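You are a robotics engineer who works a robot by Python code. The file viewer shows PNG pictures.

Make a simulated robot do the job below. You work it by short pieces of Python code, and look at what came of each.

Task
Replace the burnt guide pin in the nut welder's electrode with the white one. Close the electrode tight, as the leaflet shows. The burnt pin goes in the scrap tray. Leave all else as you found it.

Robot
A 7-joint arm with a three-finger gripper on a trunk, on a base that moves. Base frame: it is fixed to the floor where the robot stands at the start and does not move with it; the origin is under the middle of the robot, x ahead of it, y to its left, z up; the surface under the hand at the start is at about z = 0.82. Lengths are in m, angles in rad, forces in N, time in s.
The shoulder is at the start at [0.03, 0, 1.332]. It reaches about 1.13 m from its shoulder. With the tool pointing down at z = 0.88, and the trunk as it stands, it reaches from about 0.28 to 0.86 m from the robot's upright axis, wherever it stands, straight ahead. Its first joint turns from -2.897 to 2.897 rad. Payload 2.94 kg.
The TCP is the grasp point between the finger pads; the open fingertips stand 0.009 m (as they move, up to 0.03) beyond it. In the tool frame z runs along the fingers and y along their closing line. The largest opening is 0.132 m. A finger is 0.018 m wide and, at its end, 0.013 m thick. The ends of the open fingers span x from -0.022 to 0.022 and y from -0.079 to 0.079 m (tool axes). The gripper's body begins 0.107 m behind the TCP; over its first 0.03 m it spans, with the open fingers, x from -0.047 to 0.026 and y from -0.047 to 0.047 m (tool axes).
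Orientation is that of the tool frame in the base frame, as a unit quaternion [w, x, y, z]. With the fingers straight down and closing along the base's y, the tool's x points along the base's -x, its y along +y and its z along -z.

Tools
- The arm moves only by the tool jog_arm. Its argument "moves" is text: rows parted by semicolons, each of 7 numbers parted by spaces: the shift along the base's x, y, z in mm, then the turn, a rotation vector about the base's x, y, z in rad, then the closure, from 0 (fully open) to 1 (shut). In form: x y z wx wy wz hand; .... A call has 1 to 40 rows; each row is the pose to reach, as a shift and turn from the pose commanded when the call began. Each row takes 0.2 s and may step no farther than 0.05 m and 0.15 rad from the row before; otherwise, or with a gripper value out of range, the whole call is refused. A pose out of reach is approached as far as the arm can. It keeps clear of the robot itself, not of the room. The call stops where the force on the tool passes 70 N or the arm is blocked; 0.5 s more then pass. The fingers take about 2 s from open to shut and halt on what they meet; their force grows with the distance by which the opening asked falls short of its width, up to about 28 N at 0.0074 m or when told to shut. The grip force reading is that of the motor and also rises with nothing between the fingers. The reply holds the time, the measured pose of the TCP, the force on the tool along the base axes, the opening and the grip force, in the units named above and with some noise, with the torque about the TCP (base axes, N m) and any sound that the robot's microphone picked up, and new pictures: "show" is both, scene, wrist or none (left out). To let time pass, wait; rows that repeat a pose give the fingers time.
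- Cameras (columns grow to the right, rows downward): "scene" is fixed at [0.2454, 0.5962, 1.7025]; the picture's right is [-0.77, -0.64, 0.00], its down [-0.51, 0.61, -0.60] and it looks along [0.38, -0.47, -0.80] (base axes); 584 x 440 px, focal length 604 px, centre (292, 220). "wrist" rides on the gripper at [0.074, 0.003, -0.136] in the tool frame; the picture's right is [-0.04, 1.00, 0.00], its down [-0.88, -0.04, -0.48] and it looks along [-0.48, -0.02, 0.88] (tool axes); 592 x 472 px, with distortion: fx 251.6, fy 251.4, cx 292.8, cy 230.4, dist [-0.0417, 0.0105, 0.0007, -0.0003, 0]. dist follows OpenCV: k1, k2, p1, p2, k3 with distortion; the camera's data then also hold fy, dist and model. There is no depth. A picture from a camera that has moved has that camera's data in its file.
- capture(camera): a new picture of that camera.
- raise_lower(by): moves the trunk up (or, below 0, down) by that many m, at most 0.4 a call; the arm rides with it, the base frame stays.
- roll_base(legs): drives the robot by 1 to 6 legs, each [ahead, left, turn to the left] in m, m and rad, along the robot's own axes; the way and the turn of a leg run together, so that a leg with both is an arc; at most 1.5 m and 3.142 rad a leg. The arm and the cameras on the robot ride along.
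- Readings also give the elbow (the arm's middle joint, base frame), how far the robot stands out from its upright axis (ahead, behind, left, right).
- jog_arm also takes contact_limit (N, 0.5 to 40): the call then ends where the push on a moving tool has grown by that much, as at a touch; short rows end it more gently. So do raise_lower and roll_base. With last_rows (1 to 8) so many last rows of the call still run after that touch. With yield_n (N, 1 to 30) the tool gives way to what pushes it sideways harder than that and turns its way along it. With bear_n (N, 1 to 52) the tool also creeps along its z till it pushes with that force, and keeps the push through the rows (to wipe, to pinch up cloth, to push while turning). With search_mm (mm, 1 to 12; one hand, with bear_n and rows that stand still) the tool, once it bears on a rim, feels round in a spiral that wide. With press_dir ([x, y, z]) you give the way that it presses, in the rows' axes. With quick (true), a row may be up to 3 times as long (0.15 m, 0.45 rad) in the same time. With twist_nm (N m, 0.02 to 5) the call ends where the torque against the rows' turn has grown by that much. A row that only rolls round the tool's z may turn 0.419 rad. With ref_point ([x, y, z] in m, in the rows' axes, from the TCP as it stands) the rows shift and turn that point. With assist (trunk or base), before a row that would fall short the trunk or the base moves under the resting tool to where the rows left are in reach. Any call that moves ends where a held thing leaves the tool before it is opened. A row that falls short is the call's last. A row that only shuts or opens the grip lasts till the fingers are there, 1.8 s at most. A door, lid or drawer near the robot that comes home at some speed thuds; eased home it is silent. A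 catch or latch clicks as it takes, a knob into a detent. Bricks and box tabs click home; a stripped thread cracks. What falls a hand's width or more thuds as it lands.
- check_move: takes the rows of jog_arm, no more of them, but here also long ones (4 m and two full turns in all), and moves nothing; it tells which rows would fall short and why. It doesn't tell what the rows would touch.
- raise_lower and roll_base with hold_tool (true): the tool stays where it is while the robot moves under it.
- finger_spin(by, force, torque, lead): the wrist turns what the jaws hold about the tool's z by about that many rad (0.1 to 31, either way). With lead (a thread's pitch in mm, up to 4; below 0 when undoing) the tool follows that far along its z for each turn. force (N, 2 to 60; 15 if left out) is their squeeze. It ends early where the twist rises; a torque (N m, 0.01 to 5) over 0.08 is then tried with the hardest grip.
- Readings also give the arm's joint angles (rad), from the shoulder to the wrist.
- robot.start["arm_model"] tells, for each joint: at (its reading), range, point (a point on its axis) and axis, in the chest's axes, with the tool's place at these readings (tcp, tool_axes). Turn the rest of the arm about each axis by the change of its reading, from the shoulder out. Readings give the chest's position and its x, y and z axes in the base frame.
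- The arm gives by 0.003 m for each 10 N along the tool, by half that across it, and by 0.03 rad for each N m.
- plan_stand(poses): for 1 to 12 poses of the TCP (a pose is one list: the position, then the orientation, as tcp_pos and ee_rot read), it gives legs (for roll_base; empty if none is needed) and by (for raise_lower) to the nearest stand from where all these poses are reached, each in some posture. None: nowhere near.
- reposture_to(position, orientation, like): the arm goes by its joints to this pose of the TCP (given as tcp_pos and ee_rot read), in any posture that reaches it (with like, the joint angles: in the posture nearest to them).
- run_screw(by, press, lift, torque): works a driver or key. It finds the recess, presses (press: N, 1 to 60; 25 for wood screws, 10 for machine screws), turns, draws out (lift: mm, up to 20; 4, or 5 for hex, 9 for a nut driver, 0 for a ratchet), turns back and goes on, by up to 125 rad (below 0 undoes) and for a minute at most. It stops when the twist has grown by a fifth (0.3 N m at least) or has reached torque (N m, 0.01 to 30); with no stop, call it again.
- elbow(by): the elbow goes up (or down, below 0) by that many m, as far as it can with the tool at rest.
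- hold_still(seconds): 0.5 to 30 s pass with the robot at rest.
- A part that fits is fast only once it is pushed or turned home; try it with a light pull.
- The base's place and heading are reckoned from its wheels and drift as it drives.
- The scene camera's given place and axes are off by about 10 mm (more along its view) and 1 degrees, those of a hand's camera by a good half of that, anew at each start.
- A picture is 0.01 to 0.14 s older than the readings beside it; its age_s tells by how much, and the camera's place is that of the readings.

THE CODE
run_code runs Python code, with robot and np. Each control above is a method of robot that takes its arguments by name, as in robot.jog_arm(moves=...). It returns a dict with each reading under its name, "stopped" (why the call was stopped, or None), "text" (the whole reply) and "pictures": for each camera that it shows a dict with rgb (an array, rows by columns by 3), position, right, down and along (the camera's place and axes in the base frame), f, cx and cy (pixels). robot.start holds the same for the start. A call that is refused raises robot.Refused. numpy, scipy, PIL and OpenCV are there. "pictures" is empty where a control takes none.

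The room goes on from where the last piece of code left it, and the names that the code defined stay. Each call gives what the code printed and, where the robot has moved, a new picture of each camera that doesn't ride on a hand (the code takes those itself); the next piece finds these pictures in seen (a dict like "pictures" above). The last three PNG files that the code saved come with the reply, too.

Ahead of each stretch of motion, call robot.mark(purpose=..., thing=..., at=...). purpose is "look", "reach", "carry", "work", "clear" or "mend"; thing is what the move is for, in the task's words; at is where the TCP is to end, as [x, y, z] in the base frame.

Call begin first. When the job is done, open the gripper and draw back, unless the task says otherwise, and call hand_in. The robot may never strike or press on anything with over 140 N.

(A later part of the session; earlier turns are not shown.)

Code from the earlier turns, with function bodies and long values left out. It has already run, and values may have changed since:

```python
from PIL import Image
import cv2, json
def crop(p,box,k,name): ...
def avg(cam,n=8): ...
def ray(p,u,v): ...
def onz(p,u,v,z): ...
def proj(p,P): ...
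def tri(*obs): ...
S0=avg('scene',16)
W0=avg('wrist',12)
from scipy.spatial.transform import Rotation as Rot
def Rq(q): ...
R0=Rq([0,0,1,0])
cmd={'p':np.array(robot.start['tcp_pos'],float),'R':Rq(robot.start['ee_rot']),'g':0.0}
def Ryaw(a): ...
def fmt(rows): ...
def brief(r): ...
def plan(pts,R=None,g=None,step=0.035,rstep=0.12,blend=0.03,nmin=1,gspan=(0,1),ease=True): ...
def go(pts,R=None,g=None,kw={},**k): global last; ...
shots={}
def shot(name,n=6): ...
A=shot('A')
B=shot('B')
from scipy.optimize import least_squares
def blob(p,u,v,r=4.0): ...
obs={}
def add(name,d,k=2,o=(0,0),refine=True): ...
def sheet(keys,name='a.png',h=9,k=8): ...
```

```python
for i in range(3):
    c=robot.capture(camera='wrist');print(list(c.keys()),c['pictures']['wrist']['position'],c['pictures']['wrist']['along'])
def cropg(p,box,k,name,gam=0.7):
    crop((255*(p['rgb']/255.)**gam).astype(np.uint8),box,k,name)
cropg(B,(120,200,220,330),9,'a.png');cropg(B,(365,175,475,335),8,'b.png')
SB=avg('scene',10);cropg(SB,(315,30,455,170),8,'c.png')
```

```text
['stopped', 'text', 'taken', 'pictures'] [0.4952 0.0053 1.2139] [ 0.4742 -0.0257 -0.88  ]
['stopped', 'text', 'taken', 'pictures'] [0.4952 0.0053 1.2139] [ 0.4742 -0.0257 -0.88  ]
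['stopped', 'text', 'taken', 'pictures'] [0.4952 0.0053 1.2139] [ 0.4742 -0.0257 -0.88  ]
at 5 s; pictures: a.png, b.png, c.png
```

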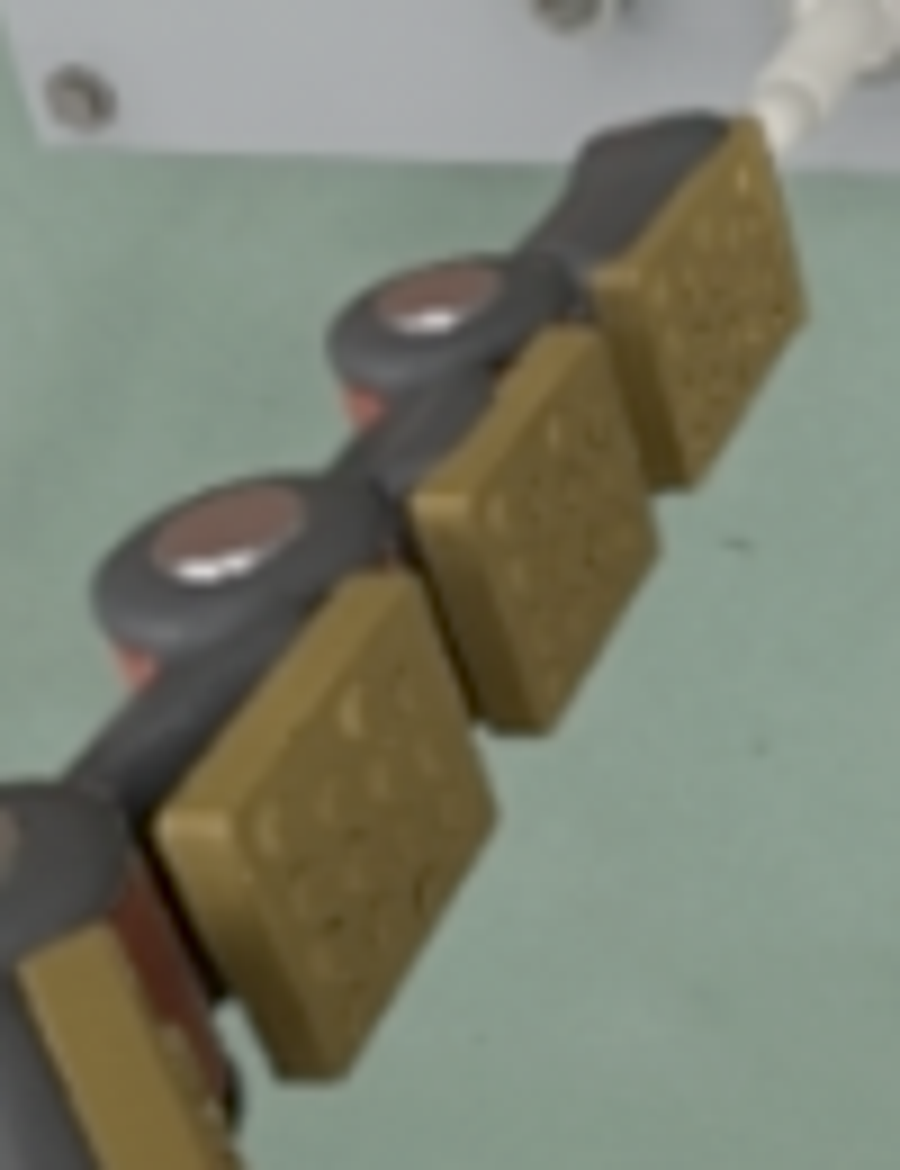

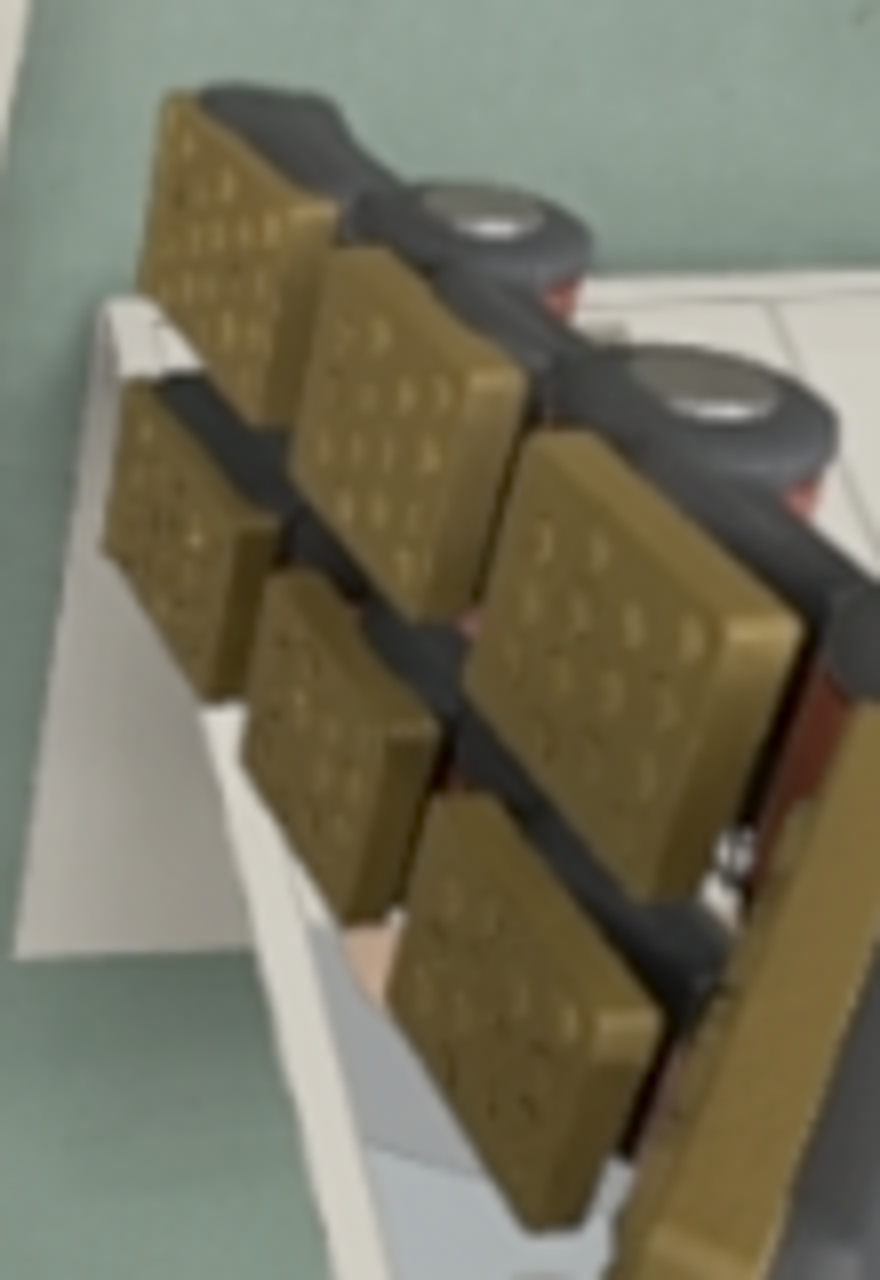

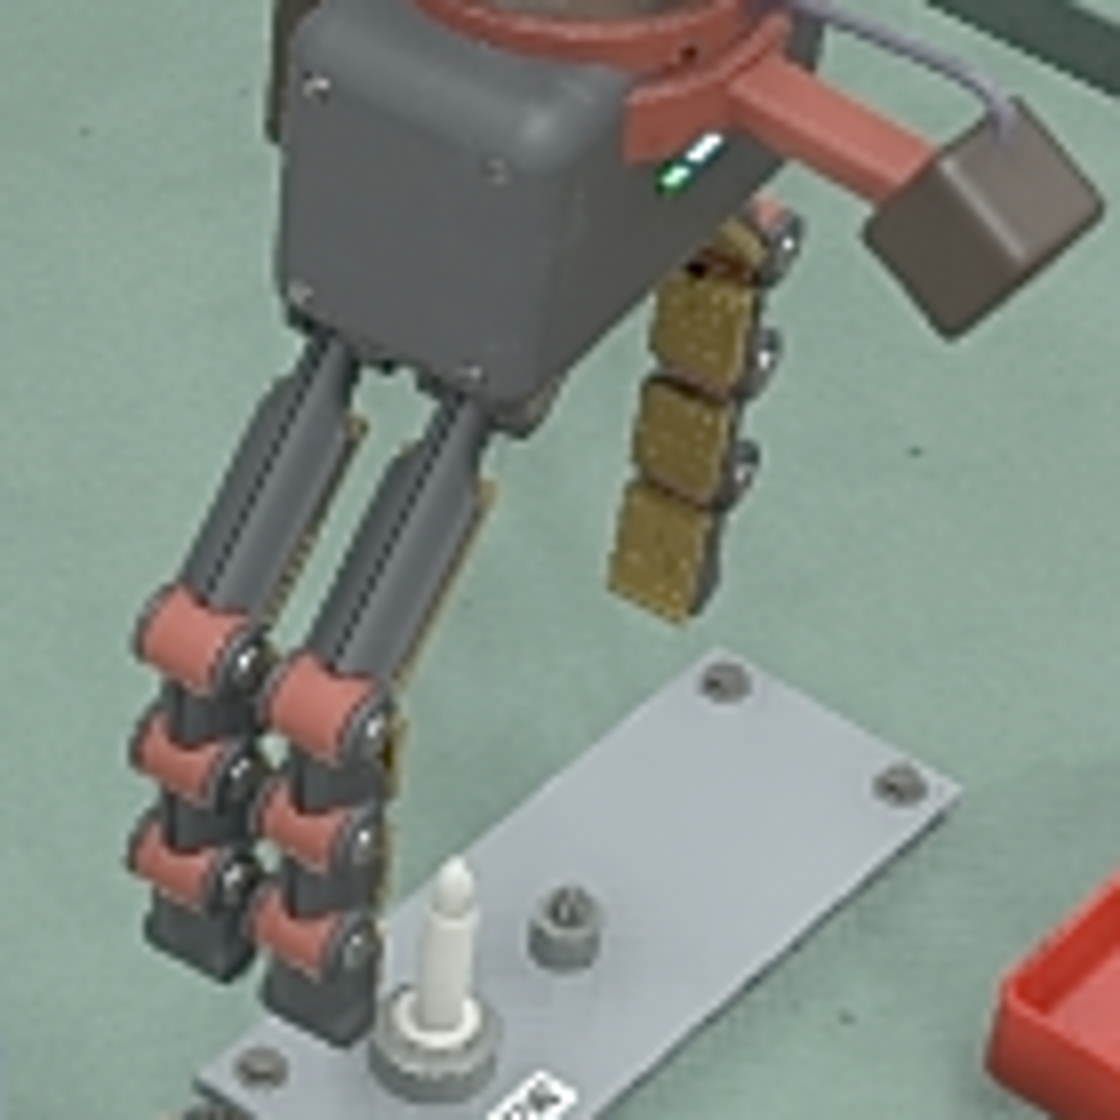

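```python
C0=Rot.from_matrix(np.array([[-0.0440,0.9990,0.0],[-0.8794,-0.0388,-0.4745],[-0.4740,-0.0209,0.8803]]).T); c0=np.array([0.0741,0.0037,-0.1362])
pad=[]
def addpad(side,xc,L,o,k):
    for i,q in enumerate(L):
        for (lev,sx),t in zip([(0,1),(0,-1),(1,-1),(1,1)],q): pad.append((side,xc,2*i+lev,sx,o[0]+t[0]/k-.5,o[1]+t[1]/k-.5))
addpad(-1,0,[[(762,117),(810,317),(690,490),(640,275)],[(603,330),(663,548),(548,737),(472,500)],[(412,572),(500,815),(343,1082),(235,820)]],(120,200),9)
addpad(1,1,[[(163,92),(135,285),(250,428),(292,210)],[(333,248),(288,465),(418,622),(470,375)],[(532,432),(463,685),(640,905),(727,622)]],(365,175),8)
addpad(1,-1,[[(124,381),(102,550),(205,705),(240,520)],[(273,573),(238,762),(345,928),(388,728)],[(435,797),(385,1005),(528,1237),(595,1015)]],(365,175),8)
pad=np.array(pad)
add('B',dict(CT=(616,668)),11,(280,140)); add('S',dict(CT=(357,508)),9,(300,120))
def adj(p,d,e=None):
    q=dict(p);C=np.stack([p['right'],p['down'],p['along']],1);C=Rot.from_matrix(C).as_matrix()
    if e is not None: d=d+e
    q['position']=p['position']+C@d[:3];C=C@Rot.from_rotvec(d[3:]).as_matrix();q['right'],q['down'],q['along']=C.T;return q
TC=dict(B);TC['position']=c0;TC['right'],TC['down'],TC['along']=C0.as_matrix().T
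def bundle(usepad=True,verbose=True):
    global dw,ds,PT,E,padp
    names=sorted({n for n,f in obs if n!='S'});fs=sorted(f for f in {f for n,f in obs} if sum(g==f for n,g in obs)>1)
    X0=np.array([tri(*[(shots[n],*obs[(n,g)]) for n,g in obs if g==f])[0] for f in fs])
    def un(x): return x[:6],x[6:12],x[12:23],x[23:23+6*len(names)].reshape(-1,6),x[23+6*len(names):].reshape(-1,3)
    def res(x,v=False):
        a,b,pp,e,X=un(x);r=[a[:3]/.004,a[3:]/.01,b[:3]/.012,b[3:]/.017,(e[:,:3]/.0003).ravel(),(e[:,3:]/.001).ravel()]
        for n in names+['S']:
            q=adj(shots[n],b) if n=='S' else adj(shots[n],a,e[names.index(n)])
            ks=[f for f in fs if (n,f) in obs];d=proj(q,X[[fs.index(f) for f in ks]])-np.array([obs[(n,f)] for f in ks]);r.append(d.ravel()/.25)
            if v: print(n,'rms',np.sqrt((d**2).mean()).round(3),[(f,x.round(2)) for f,x in zip(ks,d) if np.abs(x).max()>.5])
        for grp in(['H1','H2','H3','H4'],['P1','P2','P3','P4'],['B1','B2'],['T1','T2']):
            z=np.array([X[fs.index(f),2] for f in grp if f in fs]);r.append((z-z.mean())/.0003)
        lev=pad[:,2].astype(int);P=np.stack([pad[:,1]*pp[9]+pad[:,3]*pp[6:9][lev//2],pad[:,0]*pp[10],pp[:6][lev]],1)
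        d=proj(adj(TC,a),P)-pad[:,4:];r.append(d.ravel()/(.6 if usepad else 100));r.append([(pp[9]-.013)/.0005,(pp[10]-.0601)/.0005,(pp[0]-.0135)/.003])
        if v: print('pad rms',np.sqrt((d**2).mean()))
        return np.concatenate(r)
    x0=np.r_[np.zeros(12),.013,-.005,-.01,-.027,-.03,-.05,.009,.009,.009,.013,.06,np.zeros(6*len(names)),X0.ravel()]
    s=least_squares(res,x0,x_scale=.001,loss='soft_l1',f_scale=2);sd=np.sqrt(np.diag(np.linalg.inv(s.jac.T@s.jac)))
    dw,ds,padp,e,X=un(s.x);PT=dict(zip(fs,X));E=dict(zip(names,e))
    if verbose:
        res(s.x,True);print('dw',dw,sd[:6]);print('ds',ds);print('pad',padp)
        for f,q in zip(fs,un(sd)[4]):print(f,PT[f],q)
bundle(False);bundle()
def cam(n):
    p=shots[n] if isinstance(n,str) else n
    return adj(p,dw,E.get(n) if isinstance(n,str) else None) if 'dist' in p else adj(p,ds)
```

```text
0 rms 0.079 []
A rms 0.082 []
B rms 0.121 []
S rms 0.092 []
pad rms 3.511723474702539
dw [ 0.0002 -0.0003 -0.0004 -0.0123  0.009   0.0058] [0.0035 0.0037 0.0038 0.0046 0.0019 0.0024]
ds [ 0.0016 -0.0055  0.0054 -0.0037 -0.0013  0.0189]
pad [ 0.0135 -0.0108 -0.0175 -0.0363 -0.043  -0.0615  0.0083  0.0082  0.0084
  0.013   0.0601]
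B1 [0.7095 0.0126 0.9161] [0.004  0.0036 0.0042]
B2 [0.714  0.0623 0.916 ] [0.004  0.0036 0.0042]
CT [0.597  0.0474 0.9684] [0.0039 0.0035 0.0041]
H1 [ 0.6011 -0.2769  0.823 ] [0.0043 0.0036 0.0041]
H2 [ 0.6571 -0.2819  0.823 ] [0.0043 0.0036 0.0041]
H3 [ 0.6172 -0.0913  0.823 ] [0.0042 0.0036 0.0041]
H4 [ 0.6731 -0.0966  0.823 ] [0.0042 0.0036 0.0041]
P1 [ 0.5439 -0.0113  0.8293] [0.0041 0.0036 0.0041]
P2 [0.5547 0.1146 0.8295] [0.0041 0.0037 0.0041]
P3 [ 0.7491 -0.0283  0.8294] [0.0044 0.0036 0.0041]
T1 [0.4625 0.0073 0.8144] [0.0042 0.0036 0.004 ]
T2 [ 0.5733 -0.2069  0.8144] [0.0043 0.0036 0.004 ]
0 rms 0.129 []
A rms 0.116 []
B rms 0.14 []
S rms 0.121 []
pad rms 0.4756017593144482
dw [-0.0028  0.0013 -0.0024  0.0023  0.011   0.004 ] [0.0003 0.0013 0.0024 0.0026 0.0017 0.0009]
ds [-0.0011 -0.0121  0.002  -0.012   0.006   0.0123]
pad [ 0.0153 -0.0101 -0.017  -0.0363 -0.0432 -0.0621  0.0084  0.0083  0.0084
  0.0126  0.0601]
B1 [0.7053 0.0108 0.9145] [0.0012 0.0007 0.0029]
B2 [0.7099 0.0606 0.9143] [0.0013 0.0008 0.0029]
CT [0.5936 0.0453 0.9682] [0.001  0.0006 0.0029]
H1 [ 0.5957 -0.2791  0.8226] [0.0012 0.0007 0.0029]
H2 [ 0.6514 -0.2837  0.8225] [0.0013 0.0008 0.0029]
H3 [ 0.6115 -0.0933  0.8225] [0.0012 0.0007 0.0029]
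H4 [ 0.6672 -0.0983  0.8225] [0.0013 0.0007 0.0029]
P1 [ 0.5382 -0.0132  0.8295] [0.0011 0.0007 0.0029]
P2 [0.5488 0.113  0.8296] [0.0012 0.0009 0.0029]
P3 [ 0.742  -0.0302  0.8295] [0.0016 0.0008 0.0029]
T1 [0.4563 0.0052 0.8155] [0.0011 0.0007 0.0029]
T2 [ 0.5675 -0.209   0.8153] [0.0012 0.0007 0.0029]
at 5 s; pictures: none, as the robot has not moved
```

```python
def onplane(p,u,v,ax,val):
    o,d=ray(p,u,v);return o+d*(val-o[ax])/d[ax]
T=adj(TC,dw)
print('open tip',onplane(T,280+473/4-.5,130+237/4-.5,1,.0664),onplane(T,280+433/4-.5,130+472/4-.5,1,.0664))
print('B tip',onplane(T,365+163/8-.5,175+92/8-.5,1,.0601),onplane(T,365+102/8-.5,175+550/8-.5,1,.0601))
def over(p,box,k,circs,name,gam=.75,pts=[]):
    im=Image.fromarray((255*(p['rgb']/255.)**gam).astype(np.uint8)).crop(box);im=np.array(im.resize((im.width*k,im.height*k),Image.BICUBIC))
    cols=[(255,0,0),(0,255,0),(0,0,255),(255,255,0),(255,0,255),(0,255,255)]
    for i,(x,y,z,r) in enumerate(circs):
        a=np.linspace(0,2*np.pi,48);q=(proj(p,np.stack([x+r*np.cos(a),y+r*np.sin(a),z+0*a],1))-box[:2]+.5)*k
        for u,v in q: cv2.circle(im,(int(u),int(v)),1,cols[i%6],-1)
    for P in pts:
        u,v=(proj(p,P)[0]-box[:2]+.5)*k;cv2.drawMarker(im,(int(u),int(v)),(255,0,0),0,10)
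    Image.fromarray(im).save(name)
ex,ey,ez=PT['CT']
cs=[(ex,ey,ez,.015),(ex,ey,ez-.013,.024),(ex,ey,ez-.034,.024),(ex,ey,ez,.006),(ex,ey,ez+.017,.001),(ex,ey,.828,.021)]
over(cam('S'),(315,160,365,245),12,cs,'a.png');over(cam('B'),(290,145,365,225),12,cs,'b.png')
wt=tri((cam('S'),300+650/9-.5,120+156/9-.5),(cam('A'),643/2-.5,496/2-.5));print('white tip',wt)
pg=tri((cam('S'),300+776/9-.5,120+198/9-.5),(cam('A'),580/2-.5,463/2-.5),(cam('0'),280+376/4-.5,130+503/4-.5));print('peg',pg)
cropg(A,(275,205,345,260),14,'c.png')
```

```text
open tip [0.0204 0.0664 0.0109] [-0.0238  0.0664  0.012 ]
B tip [0.0206 0.0601 0.0165] [-0.0227  0.0601  0.0165]
white tip (array([ 0.6372, -0.1266,  0.8913]), [0.0006193085042742281, 0.0006193085042743001])
peg (array([ 0.6324, -0.1795,  0.8368]), [0.002144588921561864, 0.0012977863148774078, 0.0021695514326839135])
at 5 s; pictures: a.png, b.png, c.png
```

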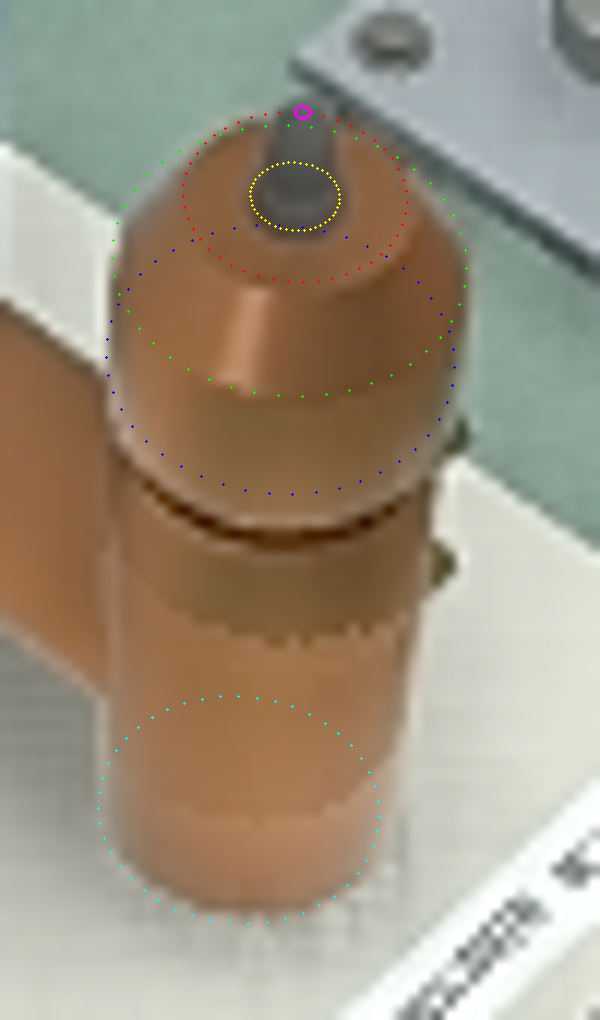

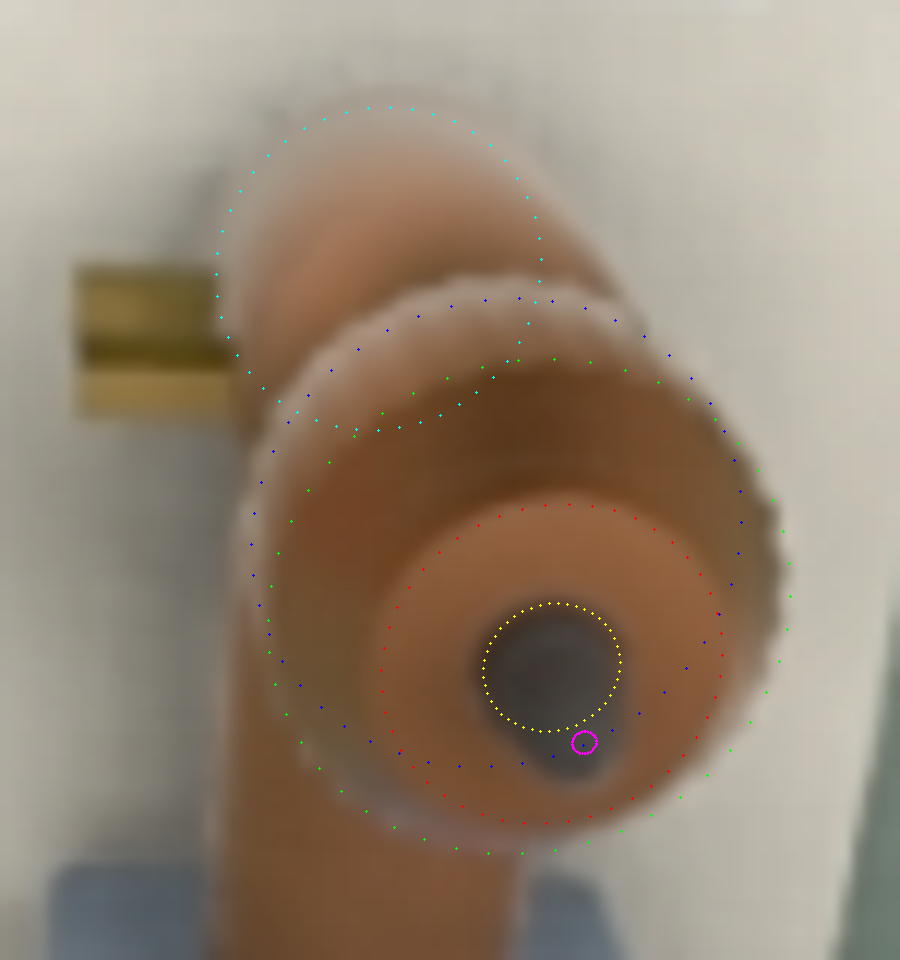

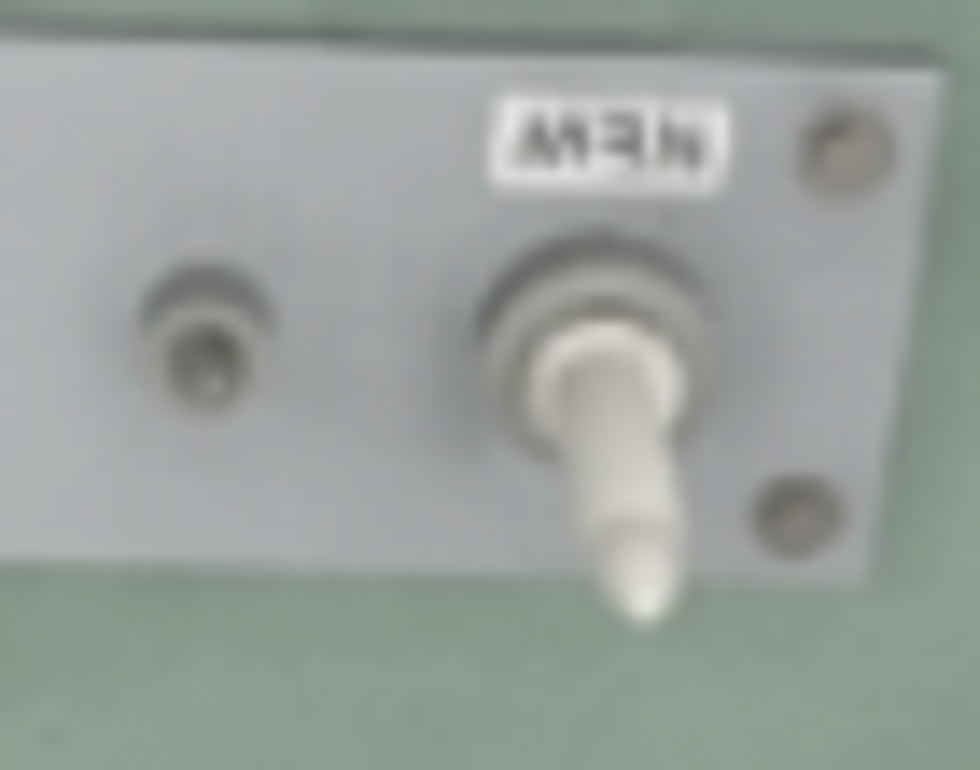

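```python
robot.mark(purpose='reach',thing='electrode cap',at=[0.5936,0.0453,0.961])
go([[0.5936,0.0453,1.02]],R=Ryaw(-0.8),g=0.48); C=shot('C')
FR={'H':.0058,'P':.0058,'B':.0072,'T':.0024}
def auto(n,fs):
    q=adj(shots[n],dw)
    for f in fs:
        u,v=proj(q,PT[f])[0];r=FR[f[0]]*q['f']/((PT[f]-q['position'])@q['along'])
        if 10<u<582 and 10<v<462:
            uu,vv=blob(shots[n],u,v,r);obs[(n,f)]=(uu,vv);print(f,round(u,1),round(v,1),round(uu-u,2),round(vv-v,2))
over(cam(C),(0,0,592,472),2,cs,'a.png',pts=list(PT.values()))
u,v=proj(cam(C),PT['CT'])[0].astype(int);box=(u-45,v-55,u+45,v+35);print(box)
over(cam(C),box,11,cs,'b.png')
```

```text
t 7.6 stop None p [0.5922, 0.0462, 1.0218] rv [-0.0041  0.0021 -0.7967] F [-0.2, -0.8, 0.2] M [-0.01, 0.01, 0.01] w 0.0684 ff 0.2 j7 0.88
    joints allow a turn about the tool's z of: [2.094, -3.84]
(np.int64(249), np.int64(146), np.int64(339), np.int64(236))
at 8 s; pictures: scene, a.png, b.png
```

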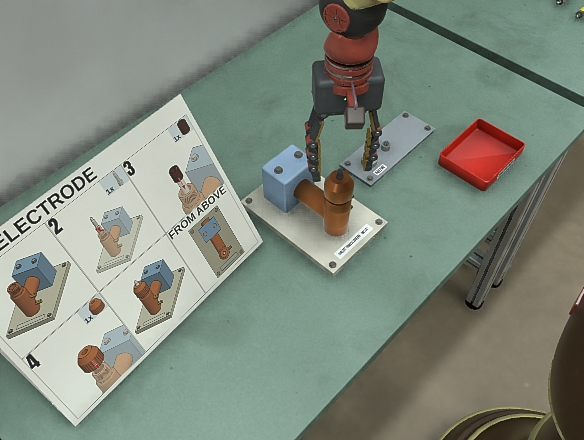

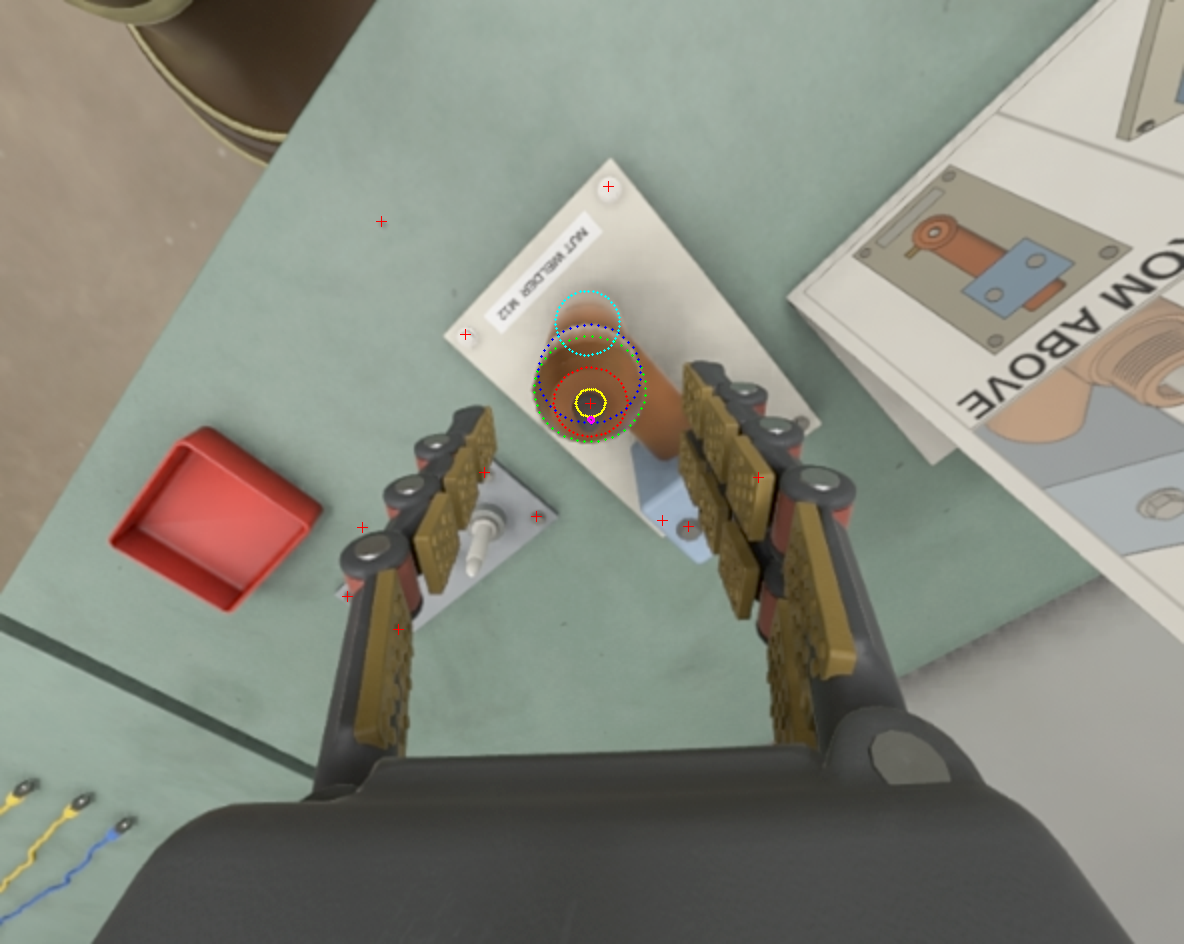

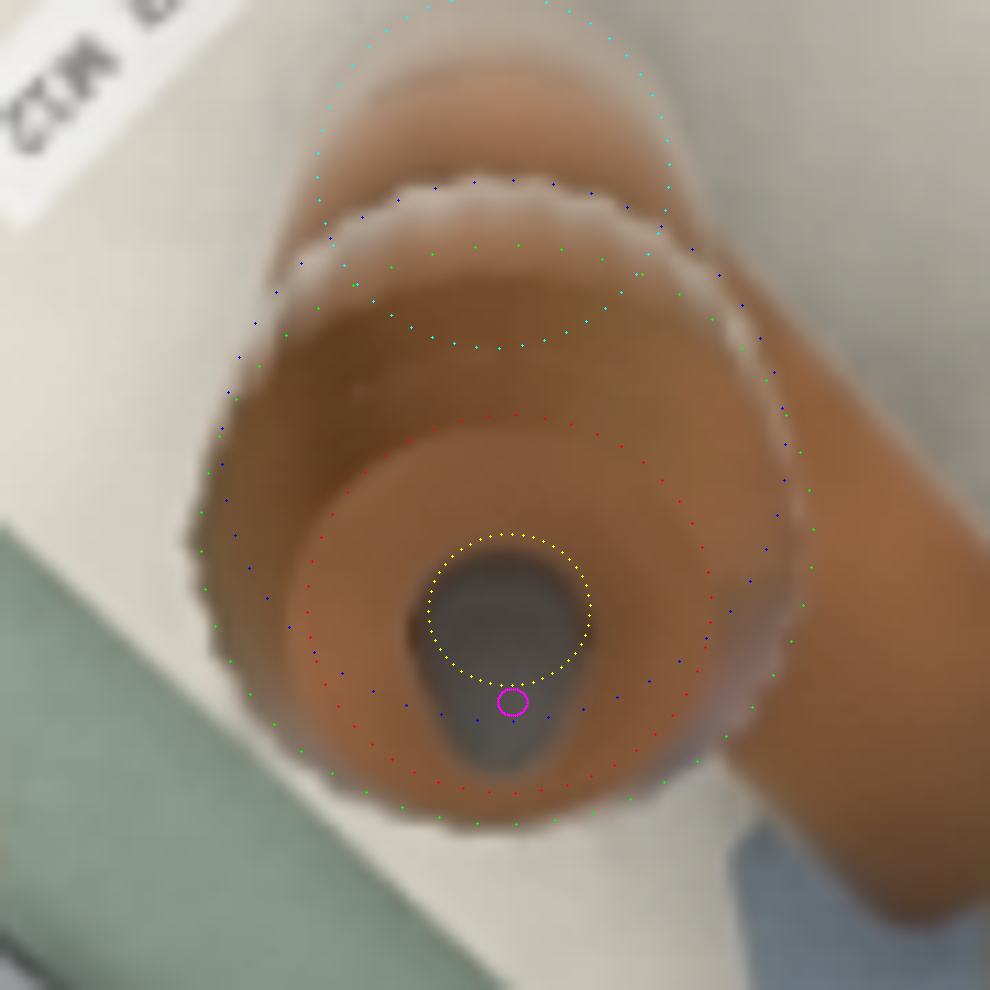

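```python
import time
auto('C',['T1','H4','B1'])
add('C',dict(CT=(501,636)),11,(249,146)); add('C',dict(P2=(609,189),P1=(467,337)))
add('B',dict(P1=(563,262),P2=(734,270)))
bundle()
def tcp_from(p):
    Cm=Rot.from_matrix(np.stack([p['right'],p['down'],p['along']],1));R=Cm*C0.inv();return p['position']-R.apply(c0),R
for i in range(4):
    time.sleep(.15);c=robot.capture(camera='wrist')['pictures']['wrist'];print(c['position'],c['along'],tcp_from(c)[0])
for n in '0ABC':
    t,R=tcp_from(shots[n]);print(n,t,shots[n]['tcp'],(R*R0.inv()).as_rotvec(),E[n])
sheet([k for k in obs if k[0] in 'BC'])
```

```text
T1 190.3 110.2 0.93 1.53
H4 267.7 257.9 1.48 -0.54
B1 343.9 262.8 0.71 0.75
0 rms 0.118 []
A rms 0.125 []
B rms 0.236 [('P1', array([-0.39,  0.58]))]
C rms 0.275 [('H4', array([-0.27,  0.76]))]
S rms 0.171 []
pad rms 0.5471965649310909
dw [-0.0026  0.0005 -0.0026 -0.0025  0.0094  0.0043] [0.0002 0.0012 0.0024 0.0022 0.0013 0.0009]
ds [ 0.005  -0.0156  0.0012 -0.0134  0.0002  0.0136]
pad [ 0.0154 -0.0099 -0.0168 -0.0361 -0.043  -0.0619  0.0085  0.0084  0.0085
  0.0126  0.0603]
B1 [0.7059 0.0102 0.9161] [0.0007 0.0005 0.0027]
B2 [0.7105 0.0598 0.916 ] [0.0008 0.0006 0.0027]
CT [0.5934 0.0444 0.9711] [0.0006 0.0004 0.0027]
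H1 [ 0.5973 -0.2797  0.8231] [0.0008 0.0006 0.0027]
H2 [ 0.6531 -0.2843  0.823 ] [0.0009 0.0006 0.0027]
H3 [ 0.613 -0.094  0.823] [0.0008 0.0005 0.0027]
H4 [ 0.6688 -0.0987  0.8229] [0.0008 0.0005 0.0027]
P1 [ 0.5391 -0.014   0.8305] [0.0007 0.0005 0.0027]
P2 [0.5498 0.1116 0.8306] [0.0007 0.0006 0.0027]
P3 [ 0.7437 -0.0308  0.8304] [0.001  0.0006 0.0027]
T1 [0.4579 0.0044 0.8161] [0.0008 0.0005 0.0027]
T2 [ 0.569  -0.2094  0.8158] [0.0008 0.0005 0.0027]
[0.5426 0.1019 1.1576] [ 0.3142 -0.3573 -0.8796] [0.5914 0.0457 1.0215]
[0.5426 0.1019 1.1576] [ 0.3142 -0.3573 -0.8796] [0.5914 0.0457 1.0215]
[0.5426 0.1019 1.1576] [ 0.3142 -0.3573 -0.8796] [0.5914 0.0457 1.0215]
[0.5426 0.1019 1.1576] [ 0.3142 -0.3573 -0.8796] [0.5914 0.0457 1.0215]
0 [ 0.4123 -0.3382  1.1185] [ 0.4116 -0.3381  1.1201] [ 0.0005 -0.0012  0.0007] [ 0.      0.0002 -0.0001 -0.001   0.0005 -0.0002]
A [ 0.488  -0.1684  1.1025] [ 0.4892 -0.1687  1.1022] [ 0.0012 -0.0003  0.0007] [-0.0001  0.0002  0.0001 -0.0014 -0.0007 -0.0005]
B [0.5693 0.0009 1.0777] [0.5691 0.0005 1.0764] [-0.0035 -0.0003 -0.0036] [-0.0001 -0.0002  0.0003  0.0008  0.0006  0.001 ]
C [0.5914 0.0457 1.0215] [0.5922 0.0462 1.0218] [-0.0055  0.0009 -0.7957] [-0.     -0.0002 -0.0002  0.0001 -0.001   0.0006]
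at 8 s; pictures: a.png
```

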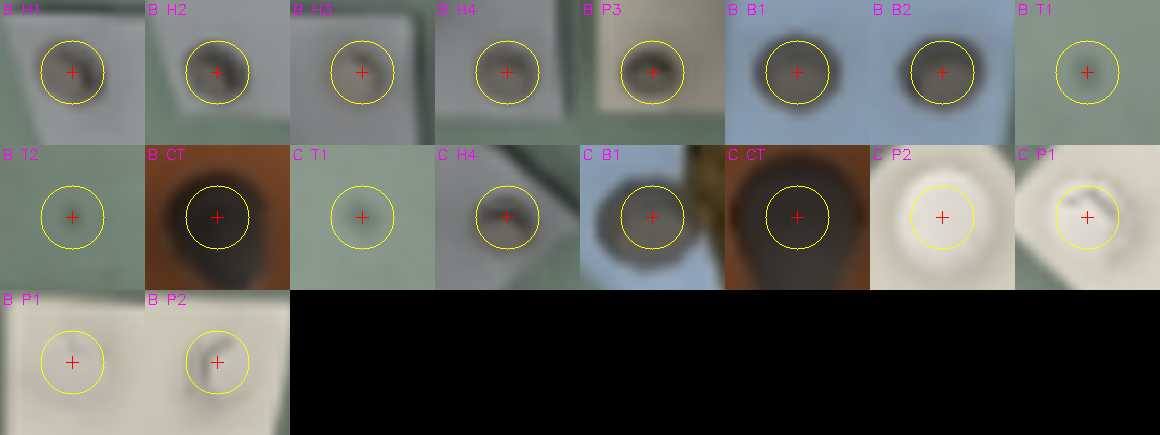

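```python
for i in range(4):
    r=robot.hold_still(seconds=0.5);c=robot.capture(camera='wrist')['pictures']['wrist'];t,R=tcp_from(c)
    print(r['tcp_pos'],(Rq(r['ee_rot'])*R0.inv()).as_rotvec(),t,(R*R0.inv()).as_rotvec(),r['contact_force'],r['robot x, y, heading'])
```

```text
[0.5925, 0.0476, 1.0215] [-0.0021  0.     -0.7948] [0.592  0.0464 1.0215] [-0.0052  0.0011 -0.7944] [1.2, 0.5, 0.5] [0.0029, -0.0022, -0.001]
[0.5924, 0.0474, 1.0216] [-0.0021  0.     -0.7948] [0.5918 0.0463 1.0216] [-0.005   0.001  -0.7942] [0.2, 0.3, 0.2] [0.0029, -0.0022, -0.001]
[0.5924, 0.0474, 1.0216] [-0.0021  0.     -0.7948] [0.5918 0.0463 1.0216] [-0.005   0.001  -0.7942] [0.2, -0.8, 0.2] [0.0029, -0.0022, -0.001]
[0.5924, 0.0474, 1.0215] [-0.0021  0.     -0.7948] [0.5918 0.0463 1.0216] [-0.005   0.0011 -0.7942] [0.4, 0.9, -0.1] [0.0029, -0.0022, -0.001]
at 10 s; pictures: scene
```

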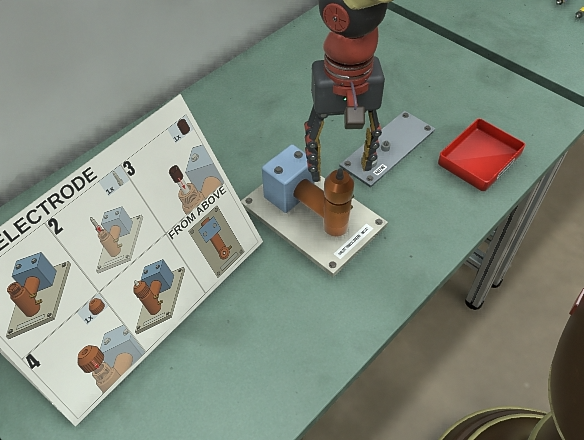

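```python
def sync():
    c=robot.capture(camera='wrist')['pictures']['wrist'];t,R=tcp_from(c);cmd['p']=t.copy();return t,R
sync()
go([[0.5934,0.0445,0.963]],g=0.55,step=.02)
D=shot('D');print(tcp_from(D)[0])
ex,ey,ez=PT['CT']
cs=[(ex,ey,ez,.0155),(ex,ey,ez-.013,.0235),(ex,ey,ez-.040,.0235),(ex,ey,ez,.007),(ex,ey,ez+.017,.001)]
over(cam(D),(205,150,385,330),6,cs,'a.png')
```

```text
t 10.8 stop None p [0.5942, 0.0431, 0.962] rv [ 0.      0.0021 -0.8037] F [0.6, 0.3, 0.2] M [-0.03, 0.02, 0.01] w 0.0592 ff 0.2 j7 0.874
    joints allow a turn about the tool's z of: [2.094, -3.84]
[0.5941 0.0455 0.9631]
at 11 s; pictures: scene, a.png
```

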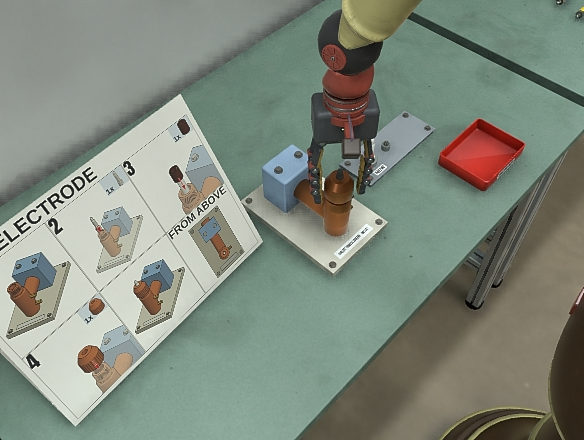

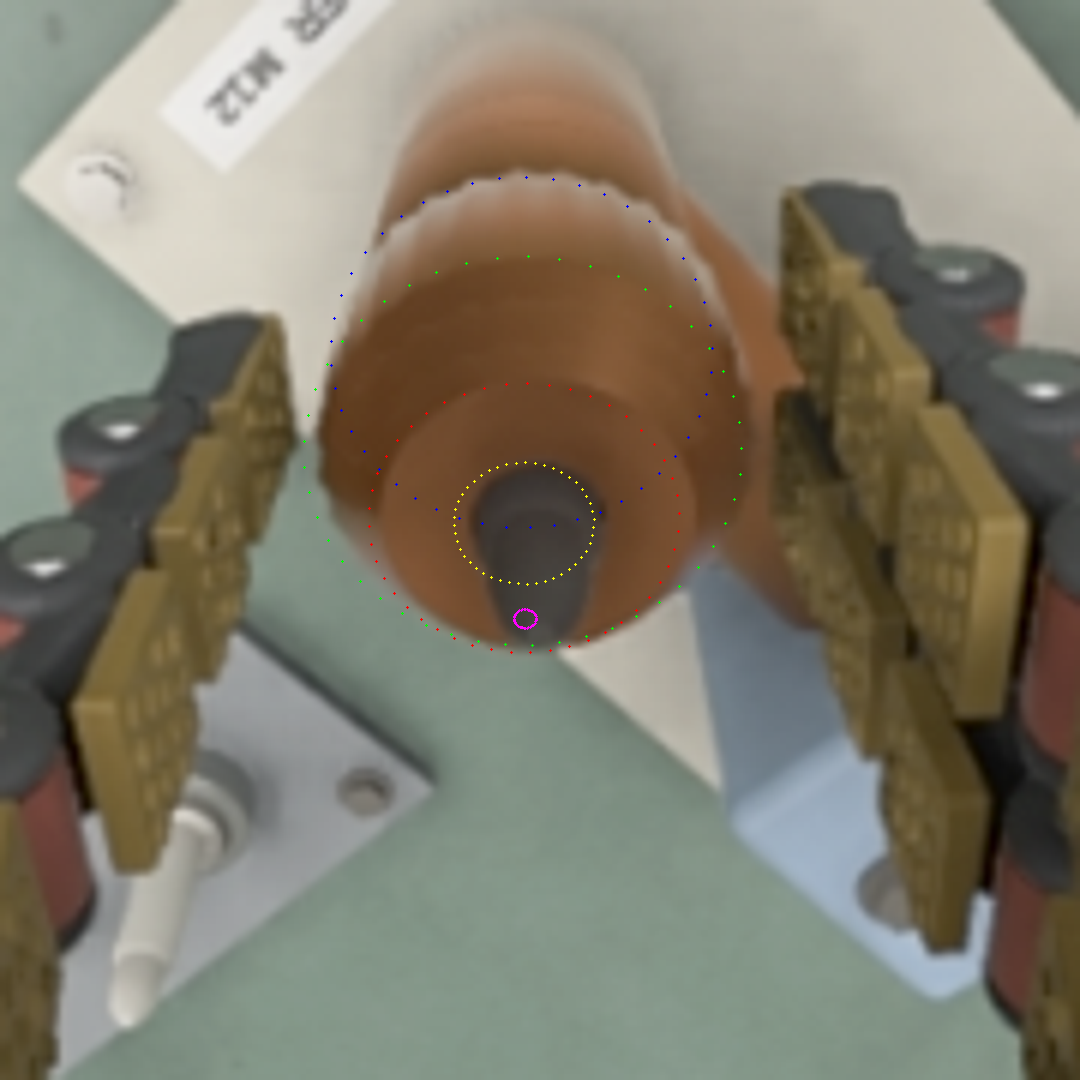

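```python
T=adj(TC,dw)
print('cap top in tool',onz(T,205+539/6-.5,150+520/6-.5,-.008))
print('tips',onplane(T,205+783/6-.5,150+188/6-.5,0,.0211),onplane(T,205+783/6-.5,150+188/6-.5,1,.0298),onplane(T,205+276/6-.5,150+314/6-.5,0,.0085),onplane(T,205+276/6-.5,150+314/6-.5,1,-.0298))
SD=avg('scene',8);over(cam(SD),(295,140,385,230),11,cs,'a.png')
```

```text
cap top in tool [ 0.0001  0.0002 -0.008 ]
tips [0.0211 0.0298 0.03  ] [0.0211 0.0298 0.0299] [ 0.0085 -0.0303  0.0296] [ 0.0097 -0.0298  0.0267]
at 11 s; pictures: a.png
```

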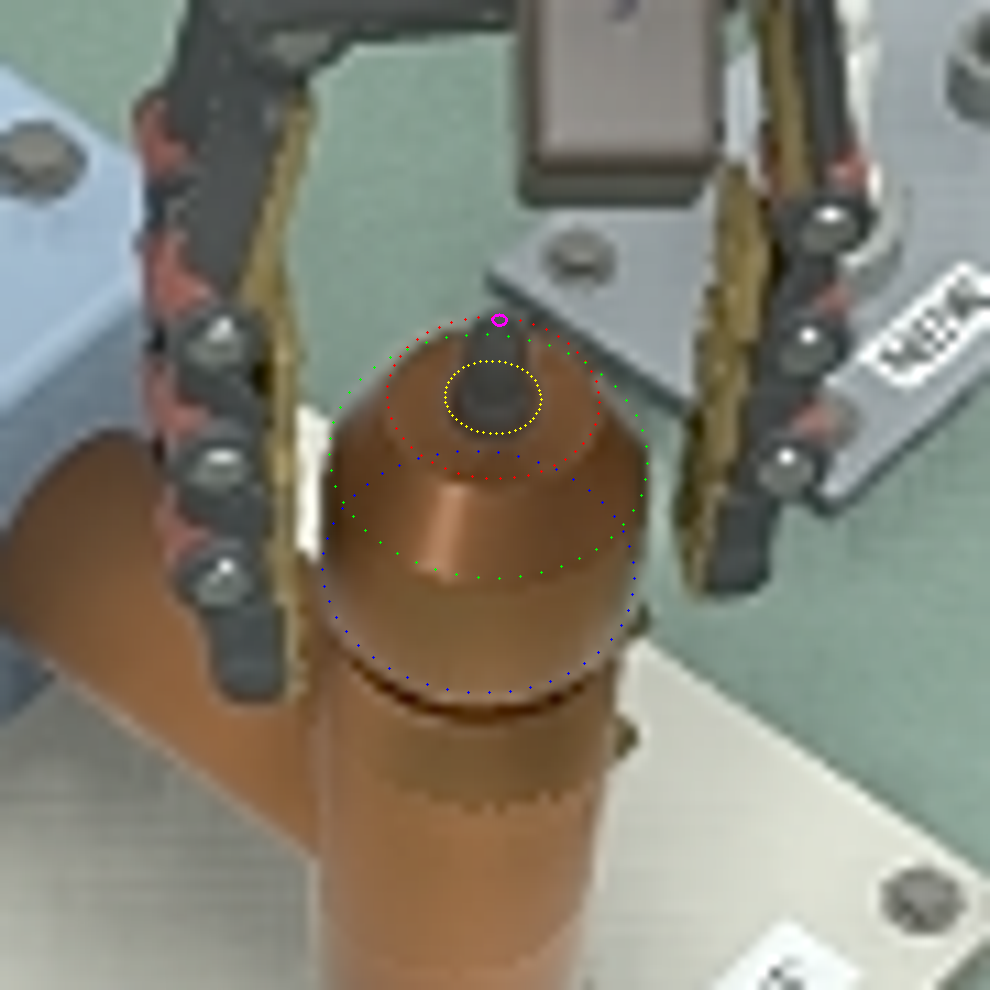

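```python
robot.mark(purpose='work',thing='electrode cap',at=[0.5934,0.0445,0.969])
r=robot.finger_spin(by=-6.28,force=20,torque=2.0,lead=-2.0);last=r;brief(r)
E1=shot('E1');print(tcp_from(E1)[0])
def tcs(z0,x=0,y=0): return [(x,y,z0,.0157),(x,y,z0+.013,.0232),(x,y,z0+.040,.0235),(x,y,z0,.0068)]
over(dict(T,rgb=E1['rgb']),(205,150,385,330),6,tcs(-.008),'a.png')
over(dict(T,rgb=D['rgb']),(205,150,385,330),6,tcs(-.008),'b.png')
SE=avg('scene',8);over(cam(SE),(295,140,385,230),11,cs,'c.png')
```

```text
t 24.4 stop None p [0.594, 0.0449, 0.9647] rv [ 0.0025 -0.0025  2.3405] F [-0.1, -0.3, 0.2] M [0.01, -0.05, -0.02] w 0.0707 ff 0.2 j7 -2.267
    mean force: [0.18, -0.39, -2.24]
    fingers rolled: -6.283
    strokes: 3
[0.5944 0.0465 0.9664]
at 24 s; pictures: scene, a.png, b.png, c.png
```

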